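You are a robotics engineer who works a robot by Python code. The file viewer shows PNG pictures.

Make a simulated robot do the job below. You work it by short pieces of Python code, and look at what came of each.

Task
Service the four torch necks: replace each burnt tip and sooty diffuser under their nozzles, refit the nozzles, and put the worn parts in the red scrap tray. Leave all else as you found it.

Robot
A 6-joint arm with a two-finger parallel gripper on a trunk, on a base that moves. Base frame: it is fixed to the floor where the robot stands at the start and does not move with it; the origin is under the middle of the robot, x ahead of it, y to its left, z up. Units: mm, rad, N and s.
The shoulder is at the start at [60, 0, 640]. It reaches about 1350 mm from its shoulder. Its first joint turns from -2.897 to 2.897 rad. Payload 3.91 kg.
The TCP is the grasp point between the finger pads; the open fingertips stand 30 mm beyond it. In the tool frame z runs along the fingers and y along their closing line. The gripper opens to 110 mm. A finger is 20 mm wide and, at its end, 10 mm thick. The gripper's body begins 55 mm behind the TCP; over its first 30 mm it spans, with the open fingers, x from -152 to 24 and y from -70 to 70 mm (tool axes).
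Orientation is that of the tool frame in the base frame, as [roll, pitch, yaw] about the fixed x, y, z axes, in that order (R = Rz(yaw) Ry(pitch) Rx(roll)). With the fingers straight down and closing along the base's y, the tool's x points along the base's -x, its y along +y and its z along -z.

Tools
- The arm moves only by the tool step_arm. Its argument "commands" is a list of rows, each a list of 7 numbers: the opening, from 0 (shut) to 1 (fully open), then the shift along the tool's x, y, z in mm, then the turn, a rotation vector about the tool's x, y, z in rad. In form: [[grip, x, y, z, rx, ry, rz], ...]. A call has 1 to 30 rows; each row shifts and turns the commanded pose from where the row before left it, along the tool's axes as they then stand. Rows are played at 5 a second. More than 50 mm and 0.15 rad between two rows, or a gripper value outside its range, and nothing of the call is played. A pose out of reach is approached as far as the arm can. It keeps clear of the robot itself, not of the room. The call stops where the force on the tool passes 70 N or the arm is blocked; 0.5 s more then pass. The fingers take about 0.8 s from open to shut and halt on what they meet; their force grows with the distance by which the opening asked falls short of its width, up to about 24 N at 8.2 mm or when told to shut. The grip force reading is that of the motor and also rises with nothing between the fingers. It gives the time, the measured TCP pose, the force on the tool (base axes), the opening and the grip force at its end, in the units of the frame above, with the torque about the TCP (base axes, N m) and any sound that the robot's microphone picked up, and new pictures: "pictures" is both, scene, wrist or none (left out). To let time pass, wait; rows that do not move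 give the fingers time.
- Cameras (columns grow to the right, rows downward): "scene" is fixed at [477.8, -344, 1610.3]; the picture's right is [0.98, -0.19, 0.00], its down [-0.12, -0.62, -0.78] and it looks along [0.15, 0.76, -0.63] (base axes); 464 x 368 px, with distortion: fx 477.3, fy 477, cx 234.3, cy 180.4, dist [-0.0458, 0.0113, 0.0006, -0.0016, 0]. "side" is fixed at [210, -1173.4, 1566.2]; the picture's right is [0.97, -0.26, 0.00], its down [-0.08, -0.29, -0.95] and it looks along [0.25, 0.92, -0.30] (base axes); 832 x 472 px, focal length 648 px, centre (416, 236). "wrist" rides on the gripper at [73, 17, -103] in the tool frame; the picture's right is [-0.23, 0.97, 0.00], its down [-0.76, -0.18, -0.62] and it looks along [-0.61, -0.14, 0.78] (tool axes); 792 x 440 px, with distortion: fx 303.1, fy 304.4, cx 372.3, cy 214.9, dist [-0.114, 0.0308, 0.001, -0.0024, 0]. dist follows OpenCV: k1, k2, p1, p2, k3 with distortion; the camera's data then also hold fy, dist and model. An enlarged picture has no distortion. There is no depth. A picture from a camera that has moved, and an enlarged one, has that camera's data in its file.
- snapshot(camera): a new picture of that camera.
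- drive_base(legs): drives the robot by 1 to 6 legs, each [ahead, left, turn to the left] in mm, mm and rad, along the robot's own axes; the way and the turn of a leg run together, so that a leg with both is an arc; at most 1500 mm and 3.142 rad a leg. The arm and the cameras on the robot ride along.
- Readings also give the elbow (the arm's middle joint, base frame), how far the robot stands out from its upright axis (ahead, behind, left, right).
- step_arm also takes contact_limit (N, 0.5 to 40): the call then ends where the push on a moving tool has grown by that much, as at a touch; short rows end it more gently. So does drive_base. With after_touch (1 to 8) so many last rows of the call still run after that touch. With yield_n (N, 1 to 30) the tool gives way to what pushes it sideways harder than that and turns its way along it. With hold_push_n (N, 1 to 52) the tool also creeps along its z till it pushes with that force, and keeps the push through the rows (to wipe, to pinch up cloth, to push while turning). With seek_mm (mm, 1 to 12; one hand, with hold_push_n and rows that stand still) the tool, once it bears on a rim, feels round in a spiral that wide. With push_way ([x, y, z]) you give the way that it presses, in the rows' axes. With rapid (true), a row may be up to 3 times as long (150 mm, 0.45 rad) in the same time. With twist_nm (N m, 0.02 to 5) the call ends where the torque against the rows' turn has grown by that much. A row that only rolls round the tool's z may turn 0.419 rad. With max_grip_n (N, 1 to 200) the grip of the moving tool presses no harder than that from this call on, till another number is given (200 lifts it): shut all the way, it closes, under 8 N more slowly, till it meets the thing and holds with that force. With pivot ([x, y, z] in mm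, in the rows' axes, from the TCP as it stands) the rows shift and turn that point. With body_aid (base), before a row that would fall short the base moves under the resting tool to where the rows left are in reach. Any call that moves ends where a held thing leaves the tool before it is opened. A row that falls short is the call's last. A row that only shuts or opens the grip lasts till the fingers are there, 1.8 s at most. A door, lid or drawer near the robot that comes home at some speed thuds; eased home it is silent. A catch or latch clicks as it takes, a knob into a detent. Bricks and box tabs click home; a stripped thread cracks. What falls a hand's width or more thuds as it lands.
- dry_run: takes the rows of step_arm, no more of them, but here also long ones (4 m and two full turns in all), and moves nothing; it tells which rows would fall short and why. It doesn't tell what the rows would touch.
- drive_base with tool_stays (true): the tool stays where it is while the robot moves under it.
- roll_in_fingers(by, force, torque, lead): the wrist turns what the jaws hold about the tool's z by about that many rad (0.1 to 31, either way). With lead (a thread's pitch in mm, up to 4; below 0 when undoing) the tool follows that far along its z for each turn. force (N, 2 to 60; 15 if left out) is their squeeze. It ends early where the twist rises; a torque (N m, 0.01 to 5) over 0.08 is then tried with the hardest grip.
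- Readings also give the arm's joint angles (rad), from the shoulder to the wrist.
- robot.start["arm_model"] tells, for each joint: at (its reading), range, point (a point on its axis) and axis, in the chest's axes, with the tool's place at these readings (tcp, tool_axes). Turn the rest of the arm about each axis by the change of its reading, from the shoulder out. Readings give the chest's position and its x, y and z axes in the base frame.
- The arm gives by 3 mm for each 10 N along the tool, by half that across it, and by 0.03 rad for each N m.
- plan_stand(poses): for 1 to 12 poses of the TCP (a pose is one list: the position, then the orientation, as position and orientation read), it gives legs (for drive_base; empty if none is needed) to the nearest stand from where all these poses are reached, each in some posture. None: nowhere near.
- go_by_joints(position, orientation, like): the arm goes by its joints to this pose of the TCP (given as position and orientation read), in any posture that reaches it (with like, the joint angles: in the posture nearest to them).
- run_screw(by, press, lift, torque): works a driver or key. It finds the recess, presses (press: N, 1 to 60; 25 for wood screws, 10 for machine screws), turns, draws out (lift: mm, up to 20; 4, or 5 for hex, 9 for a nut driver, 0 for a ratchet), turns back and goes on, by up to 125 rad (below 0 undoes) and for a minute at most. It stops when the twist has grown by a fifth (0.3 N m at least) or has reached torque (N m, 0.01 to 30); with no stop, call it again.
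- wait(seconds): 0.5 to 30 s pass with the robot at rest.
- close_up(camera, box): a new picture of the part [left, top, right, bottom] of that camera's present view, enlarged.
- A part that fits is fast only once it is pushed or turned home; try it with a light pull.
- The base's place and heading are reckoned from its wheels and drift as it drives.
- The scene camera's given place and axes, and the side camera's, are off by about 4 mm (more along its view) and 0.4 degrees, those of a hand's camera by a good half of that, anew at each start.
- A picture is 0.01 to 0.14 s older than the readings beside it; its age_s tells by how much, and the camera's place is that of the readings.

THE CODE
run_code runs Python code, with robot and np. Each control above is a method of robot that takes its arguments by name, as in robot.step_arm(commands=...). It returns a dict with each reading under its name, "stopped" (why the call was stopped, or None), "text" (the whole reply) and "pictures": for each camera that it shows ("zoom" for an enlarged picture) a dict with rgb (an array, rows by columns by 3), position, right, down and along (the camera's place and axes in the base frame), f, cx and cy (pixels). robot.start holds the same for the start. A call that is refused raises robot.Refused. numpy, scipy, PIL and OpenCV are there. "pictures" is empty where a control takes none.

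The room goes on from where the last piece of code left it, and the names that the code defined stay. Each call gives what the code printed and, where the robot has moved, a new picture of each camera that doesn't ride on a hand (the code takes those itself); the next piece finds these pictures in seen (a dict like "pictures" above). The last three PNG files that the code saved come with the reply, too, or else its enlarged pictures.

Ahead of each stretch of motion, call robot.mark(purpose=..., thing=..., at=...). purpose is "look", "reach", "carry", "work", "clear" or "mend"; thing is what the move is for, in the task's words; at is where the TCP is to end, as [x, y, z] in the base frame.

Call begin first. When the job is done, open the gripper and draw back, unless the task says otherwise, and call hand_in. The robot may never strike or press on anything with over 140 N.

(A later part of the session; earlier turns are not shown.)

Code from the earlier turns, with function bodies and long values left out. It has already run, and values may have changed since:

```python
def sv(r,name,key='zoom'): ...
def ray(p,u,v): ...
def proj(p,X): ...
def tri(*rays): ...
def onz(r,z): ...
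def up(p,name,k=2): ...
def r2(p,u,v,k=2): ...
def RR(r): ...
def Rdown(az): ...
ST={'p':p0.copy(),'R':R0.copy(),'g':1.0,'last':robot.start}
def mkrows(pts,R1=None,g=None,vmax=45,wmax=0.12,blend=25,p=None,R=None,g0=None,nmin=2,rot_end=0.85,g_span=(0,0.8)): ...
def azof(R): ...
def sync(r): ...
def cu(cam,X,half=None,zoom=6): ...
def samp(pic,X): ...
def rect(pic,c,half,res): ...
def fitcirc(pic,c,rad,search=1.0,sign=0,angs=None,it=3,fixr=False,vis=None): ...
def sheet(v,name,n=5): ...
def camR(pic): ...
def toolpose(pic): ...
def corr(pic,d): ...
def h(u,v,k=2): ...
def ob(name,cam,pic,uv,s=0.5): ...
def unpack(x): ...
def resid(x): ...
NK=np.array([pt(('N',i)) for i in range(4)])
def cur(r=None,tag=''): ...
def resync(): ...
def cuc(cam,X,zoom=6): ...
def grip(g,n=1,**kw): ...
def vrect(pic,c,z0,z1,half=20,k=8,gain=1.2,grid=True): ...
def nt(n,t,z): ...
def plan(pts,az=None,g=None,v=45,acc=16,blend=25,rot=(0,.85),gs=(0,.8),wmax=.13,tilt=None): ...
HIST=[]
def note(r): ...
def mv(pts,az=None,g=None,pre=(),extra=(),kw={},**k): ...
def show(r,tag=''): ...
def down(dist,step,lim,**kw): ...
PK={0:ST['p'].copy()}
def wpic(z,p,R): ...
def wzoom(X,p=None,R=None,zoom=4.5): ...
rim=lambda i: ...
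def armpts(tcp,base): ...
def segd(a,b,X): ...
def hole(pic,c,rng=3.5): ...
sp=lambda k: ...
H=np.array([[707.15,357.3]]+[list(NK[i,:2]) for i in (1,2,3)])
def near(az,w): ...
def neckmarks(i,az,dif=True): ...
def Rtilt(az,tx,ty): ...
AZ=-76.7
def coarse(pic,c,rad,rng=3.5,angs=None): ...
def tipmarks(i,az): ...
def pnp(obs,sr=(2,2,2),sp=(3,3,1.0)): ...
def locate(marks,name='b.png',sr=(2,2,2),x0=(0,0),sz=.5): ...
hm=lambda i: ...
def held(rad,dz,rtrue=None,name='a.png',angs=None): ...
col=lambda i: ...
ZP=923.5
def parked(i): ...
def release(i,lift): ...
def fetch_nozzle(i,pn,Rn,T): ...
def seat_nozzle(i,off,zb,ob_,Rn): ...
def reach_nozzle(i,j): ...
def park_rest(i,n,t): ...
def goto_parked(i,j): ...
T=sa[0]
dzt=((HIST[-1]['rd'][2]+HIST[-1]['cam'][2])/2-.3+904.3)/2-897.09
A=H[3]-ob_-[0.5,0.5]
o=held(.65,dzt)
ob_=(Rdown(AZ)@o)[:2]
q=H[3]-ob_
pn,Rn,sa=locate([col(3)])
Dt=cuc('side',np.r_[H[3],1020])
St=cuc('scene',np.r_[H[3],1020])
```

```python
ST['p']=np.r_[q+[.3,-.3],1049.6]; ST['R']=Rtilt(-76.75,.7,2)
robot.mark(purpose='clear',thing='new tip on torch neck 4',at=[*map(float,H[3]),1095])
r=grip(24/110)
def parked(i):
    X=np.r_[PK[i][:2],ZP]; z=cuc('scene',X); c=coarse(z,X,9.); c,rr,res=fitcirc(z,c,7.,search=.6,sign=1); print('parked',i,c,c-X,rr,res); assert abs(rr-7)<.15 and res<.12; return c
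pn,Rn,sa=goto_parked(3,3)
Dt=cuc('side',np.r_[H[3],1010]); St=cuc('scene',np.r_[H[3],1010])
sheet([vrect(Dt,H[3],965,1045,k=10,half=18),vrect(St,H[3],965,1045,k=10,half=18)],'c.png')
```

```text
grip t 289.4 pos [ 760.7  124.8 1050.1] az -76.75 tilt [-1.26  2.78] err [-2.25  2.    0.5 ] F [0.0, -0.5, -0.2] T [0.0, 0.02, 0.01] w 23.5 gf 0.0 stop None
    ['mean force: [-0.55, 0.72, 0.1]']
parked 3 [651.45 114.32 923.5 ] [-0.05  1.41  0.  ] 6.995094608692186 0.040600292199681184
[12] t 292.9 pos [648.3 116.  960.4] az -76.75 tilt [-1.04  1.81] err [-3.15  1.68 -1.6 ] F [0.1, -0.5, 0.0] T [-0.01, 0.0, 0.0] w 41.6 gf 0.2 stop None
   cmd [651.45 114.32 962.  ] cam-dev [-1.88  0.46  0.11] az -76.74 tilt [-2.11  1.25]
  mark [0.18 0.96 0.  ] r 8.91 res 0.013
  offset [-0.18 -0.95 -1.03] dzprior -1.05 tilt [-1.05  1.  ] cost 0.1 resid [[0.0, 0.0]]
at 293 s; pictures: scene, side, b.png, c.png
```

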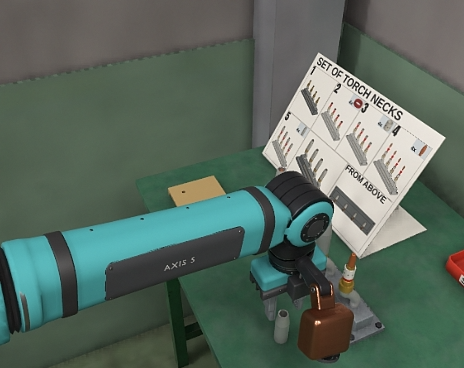

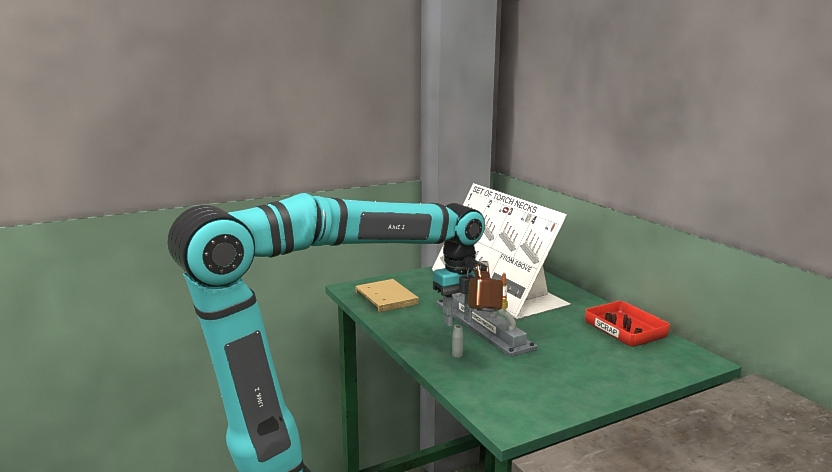

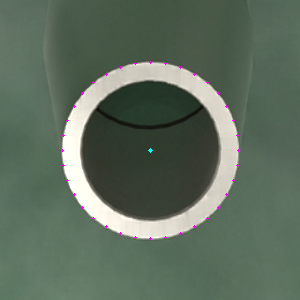

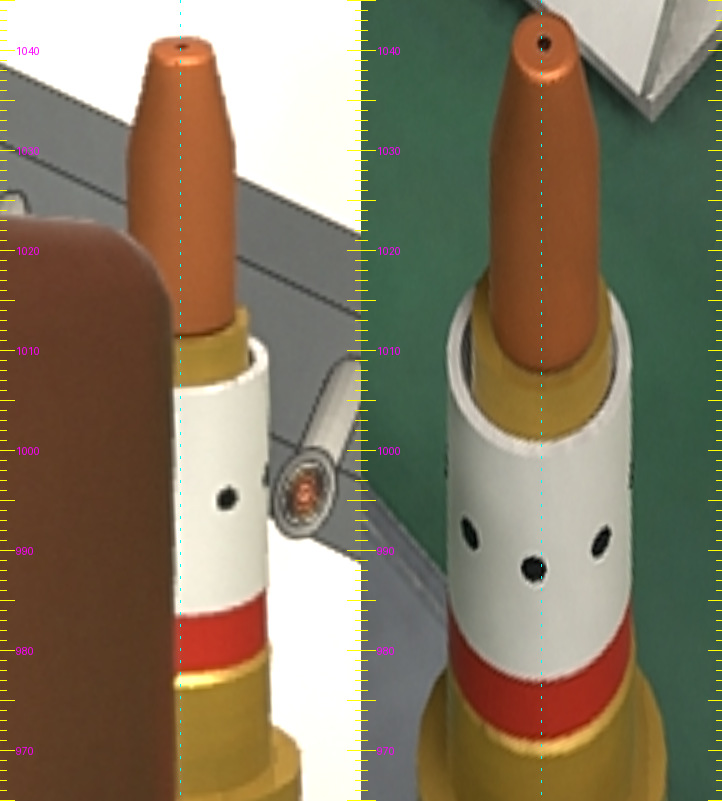

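```python
pn,Rn,ob_=fetch_nozzle(3,pn+[0,.55,1.1],Rn,sa[0])
```

```text
[6] t 294.8 pos [648.1 115.  896.3] az -76.81 tilt [ 0.11 -3.06] err [-3.35  0.68  0.  ] F [-0.8, 0.7, 0.3] T [0.02, 0.03, -0.04] w 24.7 gf 23.8 stop None
   cmd [651.45 114.32 896.3 ] cam-dev [-1.9   2.24 -0.14] az -76.81 tilt [-0.48 -0.85]
  held (tool frame) [ -1.32   0.03 -26.53] r 8.92 res 0.016
[15] t 298.2 pos [ 758.4  126.6 1066.7] az -76.81 tilt [-1.84 -3.51] err [-2.72  2.86 -0.3 ] F [-0.4, 0.3, -0.9] T [0.01, -0.02, 0.05] w 24.7 gf 24.3 stop None
   cmd [ 761.12  123.74 1067.  ] cam-dev [-3.03  3.34 -0.28] az -76.78 tilt [-0.57 -1.59]
  held (tool frame) [ -1.38   0.05 -26.47] r 8.91 res 0.018
  mark [ 0.51 -2.48  0.  ] r 12.49 res 0.023
  offset [-0.5   2.45 -0.62] dzprior -0.59 tilt [-0.83 -1.6 ] cost 0.7 resid [[0.0, -0.01]]
nozzle off [-1.78  1.2 ]
at 298 s; pictures: scene, side, a.png, b.png, c.png
```

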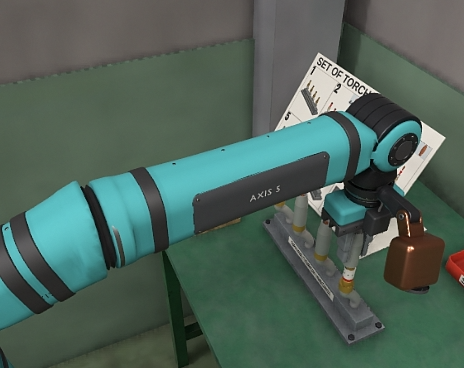

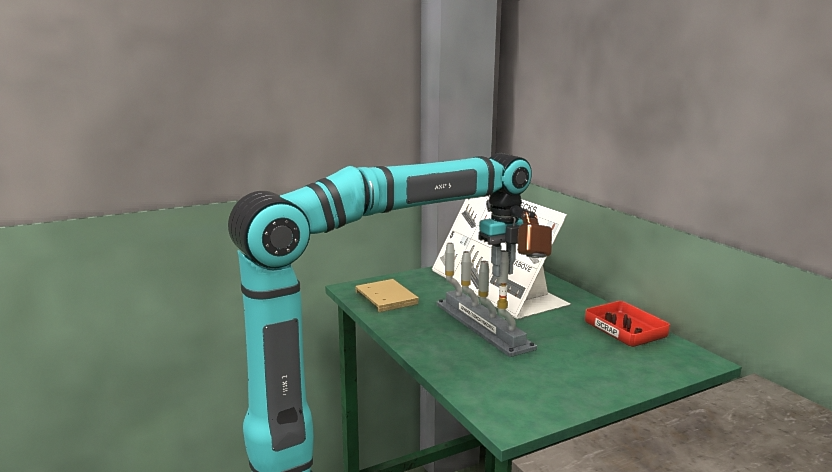

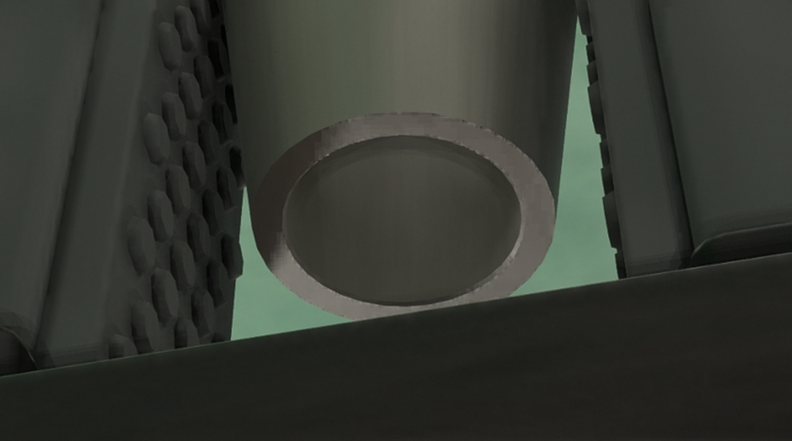

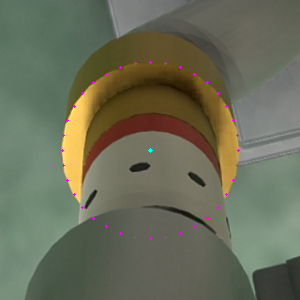

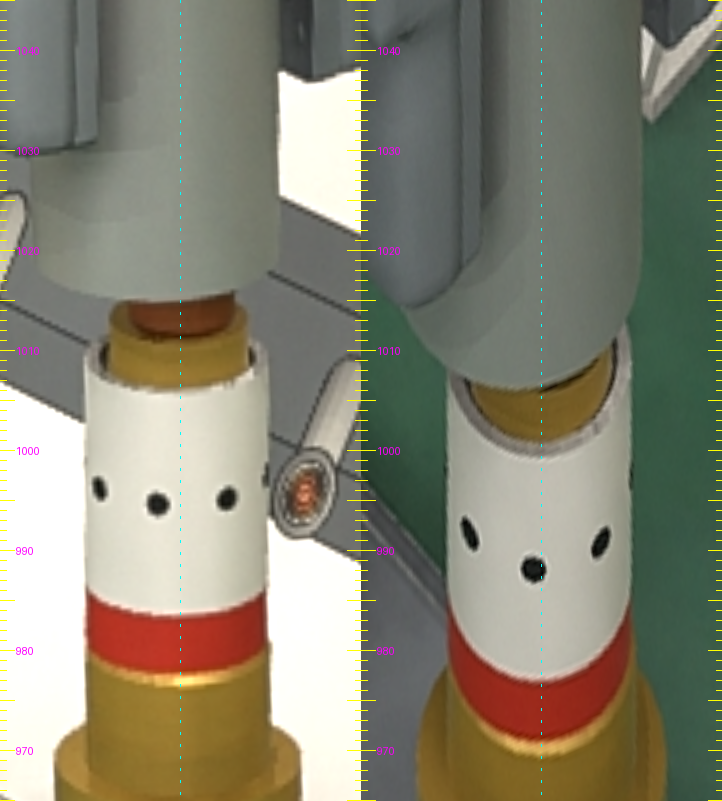

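```python
r=seat_nozzle(3,[-1.7,1.05],1066.0,ob_,Rn)
```

```text
[10] t 300.6 pos [ 759.6  125.2 1025.5] az -76.75 tilt [ 2.93 -5.48] err [-2.8   0.21  1.5 ] F [1.6, -0.5, 0.6] T [-0.09, -0.09, -0.01] w 24.7 gf 24.0 stop None
   cmd [ 762.4   124.99 1024.  ] cam-dev [-2.09  1.1   1.89] az -76.79 tilt [ 4.64 -2.48]
down t 303.0 pos [ 760.   126.5 1014.4] az -76.87 tilt [ 0.8  -0.84] err [-2.4   1.51  8.4 ] F [1.9, -0.5, 18.0] T [0.0, 0.01, 0.04] w 24.6 gf 23.9 stop None
    ['heard: snap']
   cmd [ 762.4   124.99 1006.  ] cam-dev [-2.37  0.49  8.08] az -76.72 tilt [3.93 0.28]
at 303 s; pictures: scene, side, c.png
```

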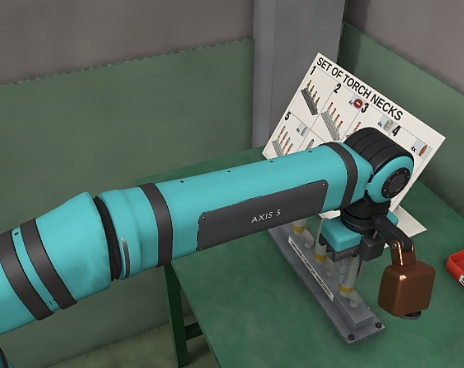

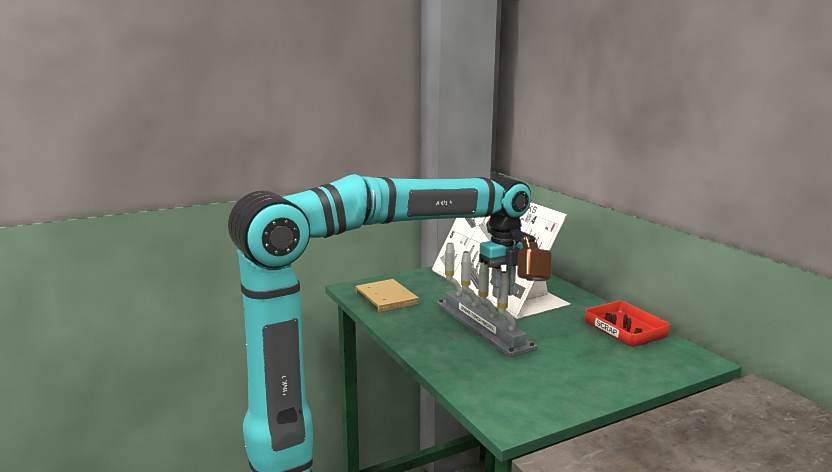

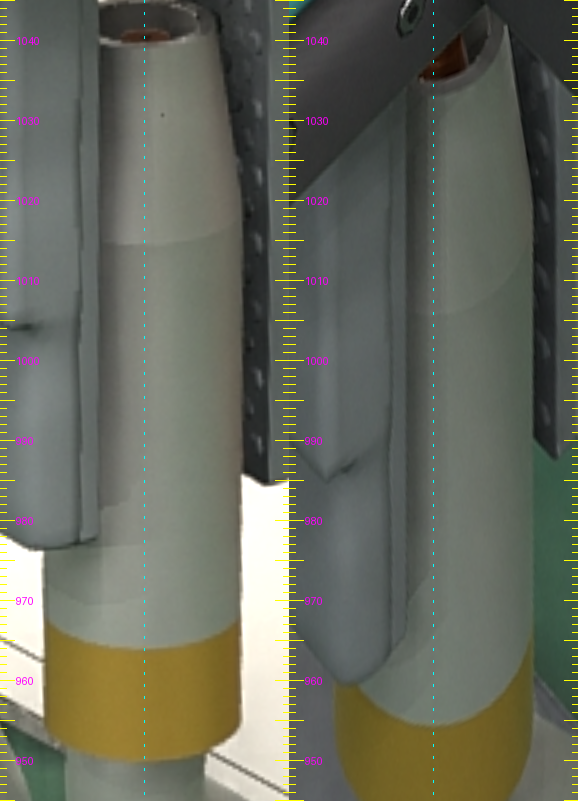

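```python
r=release(3,6.5)
robot.mark(purpose='clear',thing='torch necks',at=[560,280,1160])
r=mv([(*H[3],1140),(560,280,1160)],g=1.0,gs=(.3,.9),v=[30,42],blend=55)
A_=robot.close_up(camera='scene',box=[250,155,400,350])['pictures']['zoom']; up(A_,'a.png',2)
B_=cuc('side',nt(1100,-120,880)); up(B_,'b.png',1)
ims=[]
for i in range(4):
    ims.append(vrect(cuc('side',NK[i]-[0,0,40]),H[i],945,1055,k=6,half=18)); ims.append(vrect(cuc('scene',NK[i]-[0,0,40]),H[i],945,1055,k=6,half=18))
sheet(ims,'c.png',8)
```

```text
t 304.0 pos [ 759.7  125.2 1013.3] az -76.70 tilt [-3.04 -2.77] err [-2.7   0.21  0.8 ] F [-0.5, 0.5, -0.3] T [0.03, -0.01, 0.01] w 41.7 gf 0.1 stop None
   cmd [ 762.4   124.99 1012.5 ] cam-dev [-0.7   1.05 -0.39] az -76.78 tilt [-0.49 -0.1 ]
[13] t 307.0 pos [ 558.3  283.4 1161.1] az -76.81 tilt [ 3.21 -2.33] err [-1.7  3.4  1.1] F [0.0, 0.0, -0.1] T [-0.01, -0.02, -0.01] w 109.5 gf 0.0 stop None
   cmd [ 560.  280. 1160.] cam-dev [-1.5   3.67  0.01] az -76.80 tilt [ 4.64 -2.73]
at 307 s; pictures: scene, side, a.png, b.png, c.png
```

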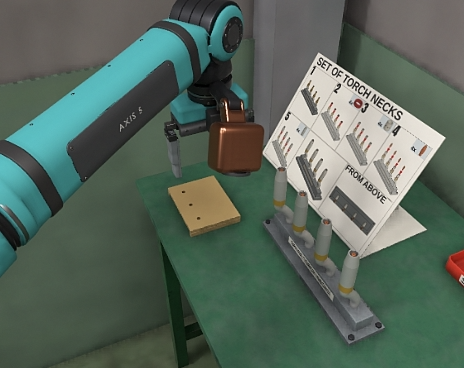

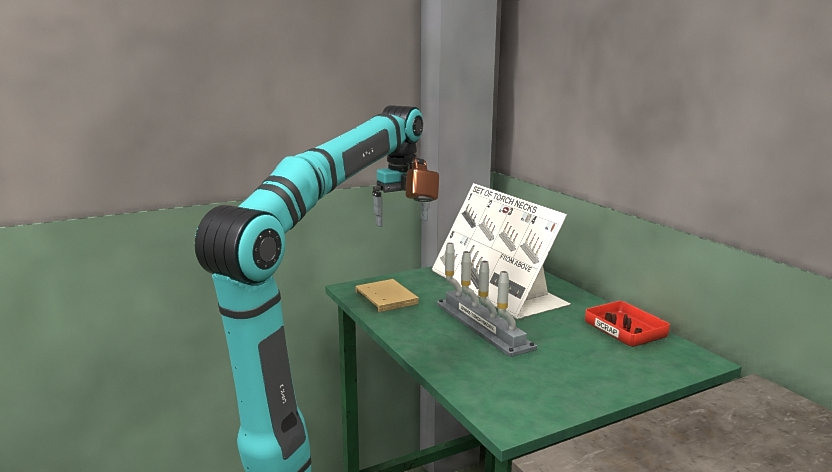

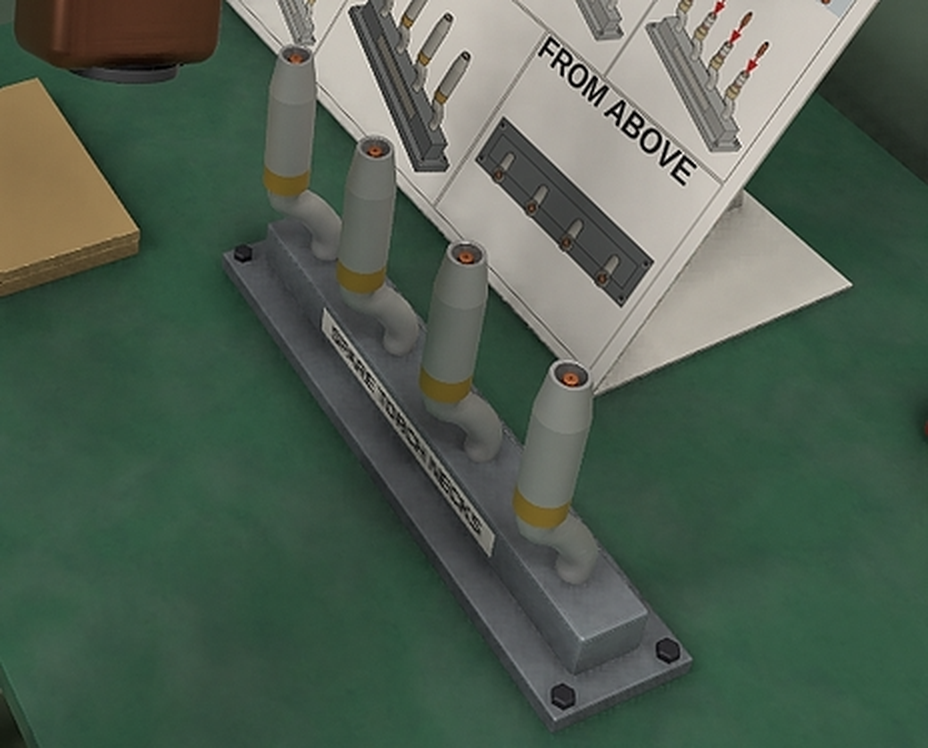

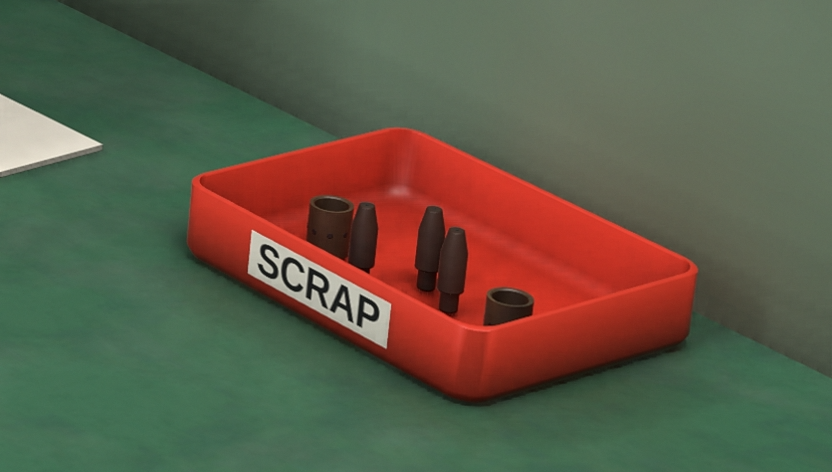

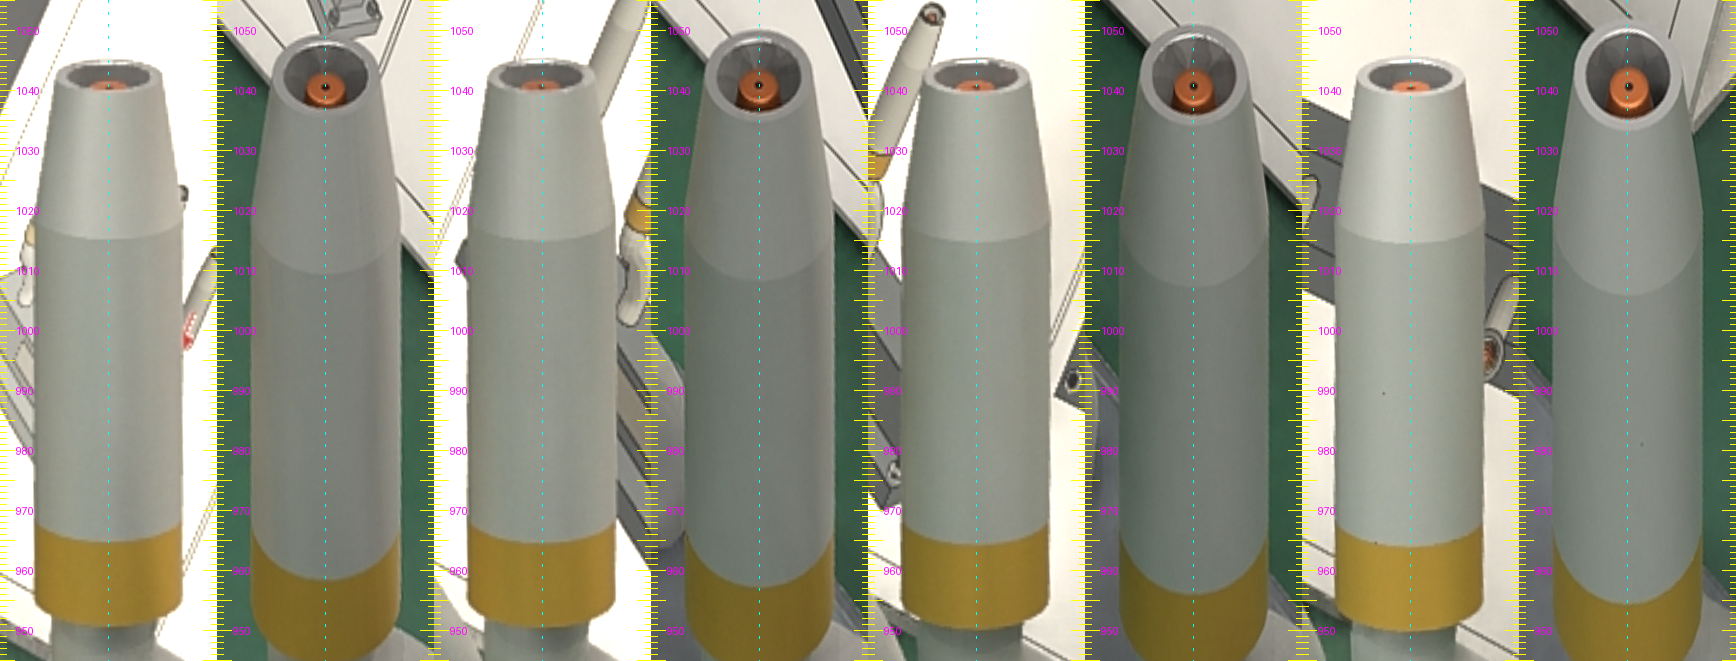

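Request:
hand_in()

```text
Handed in.
```

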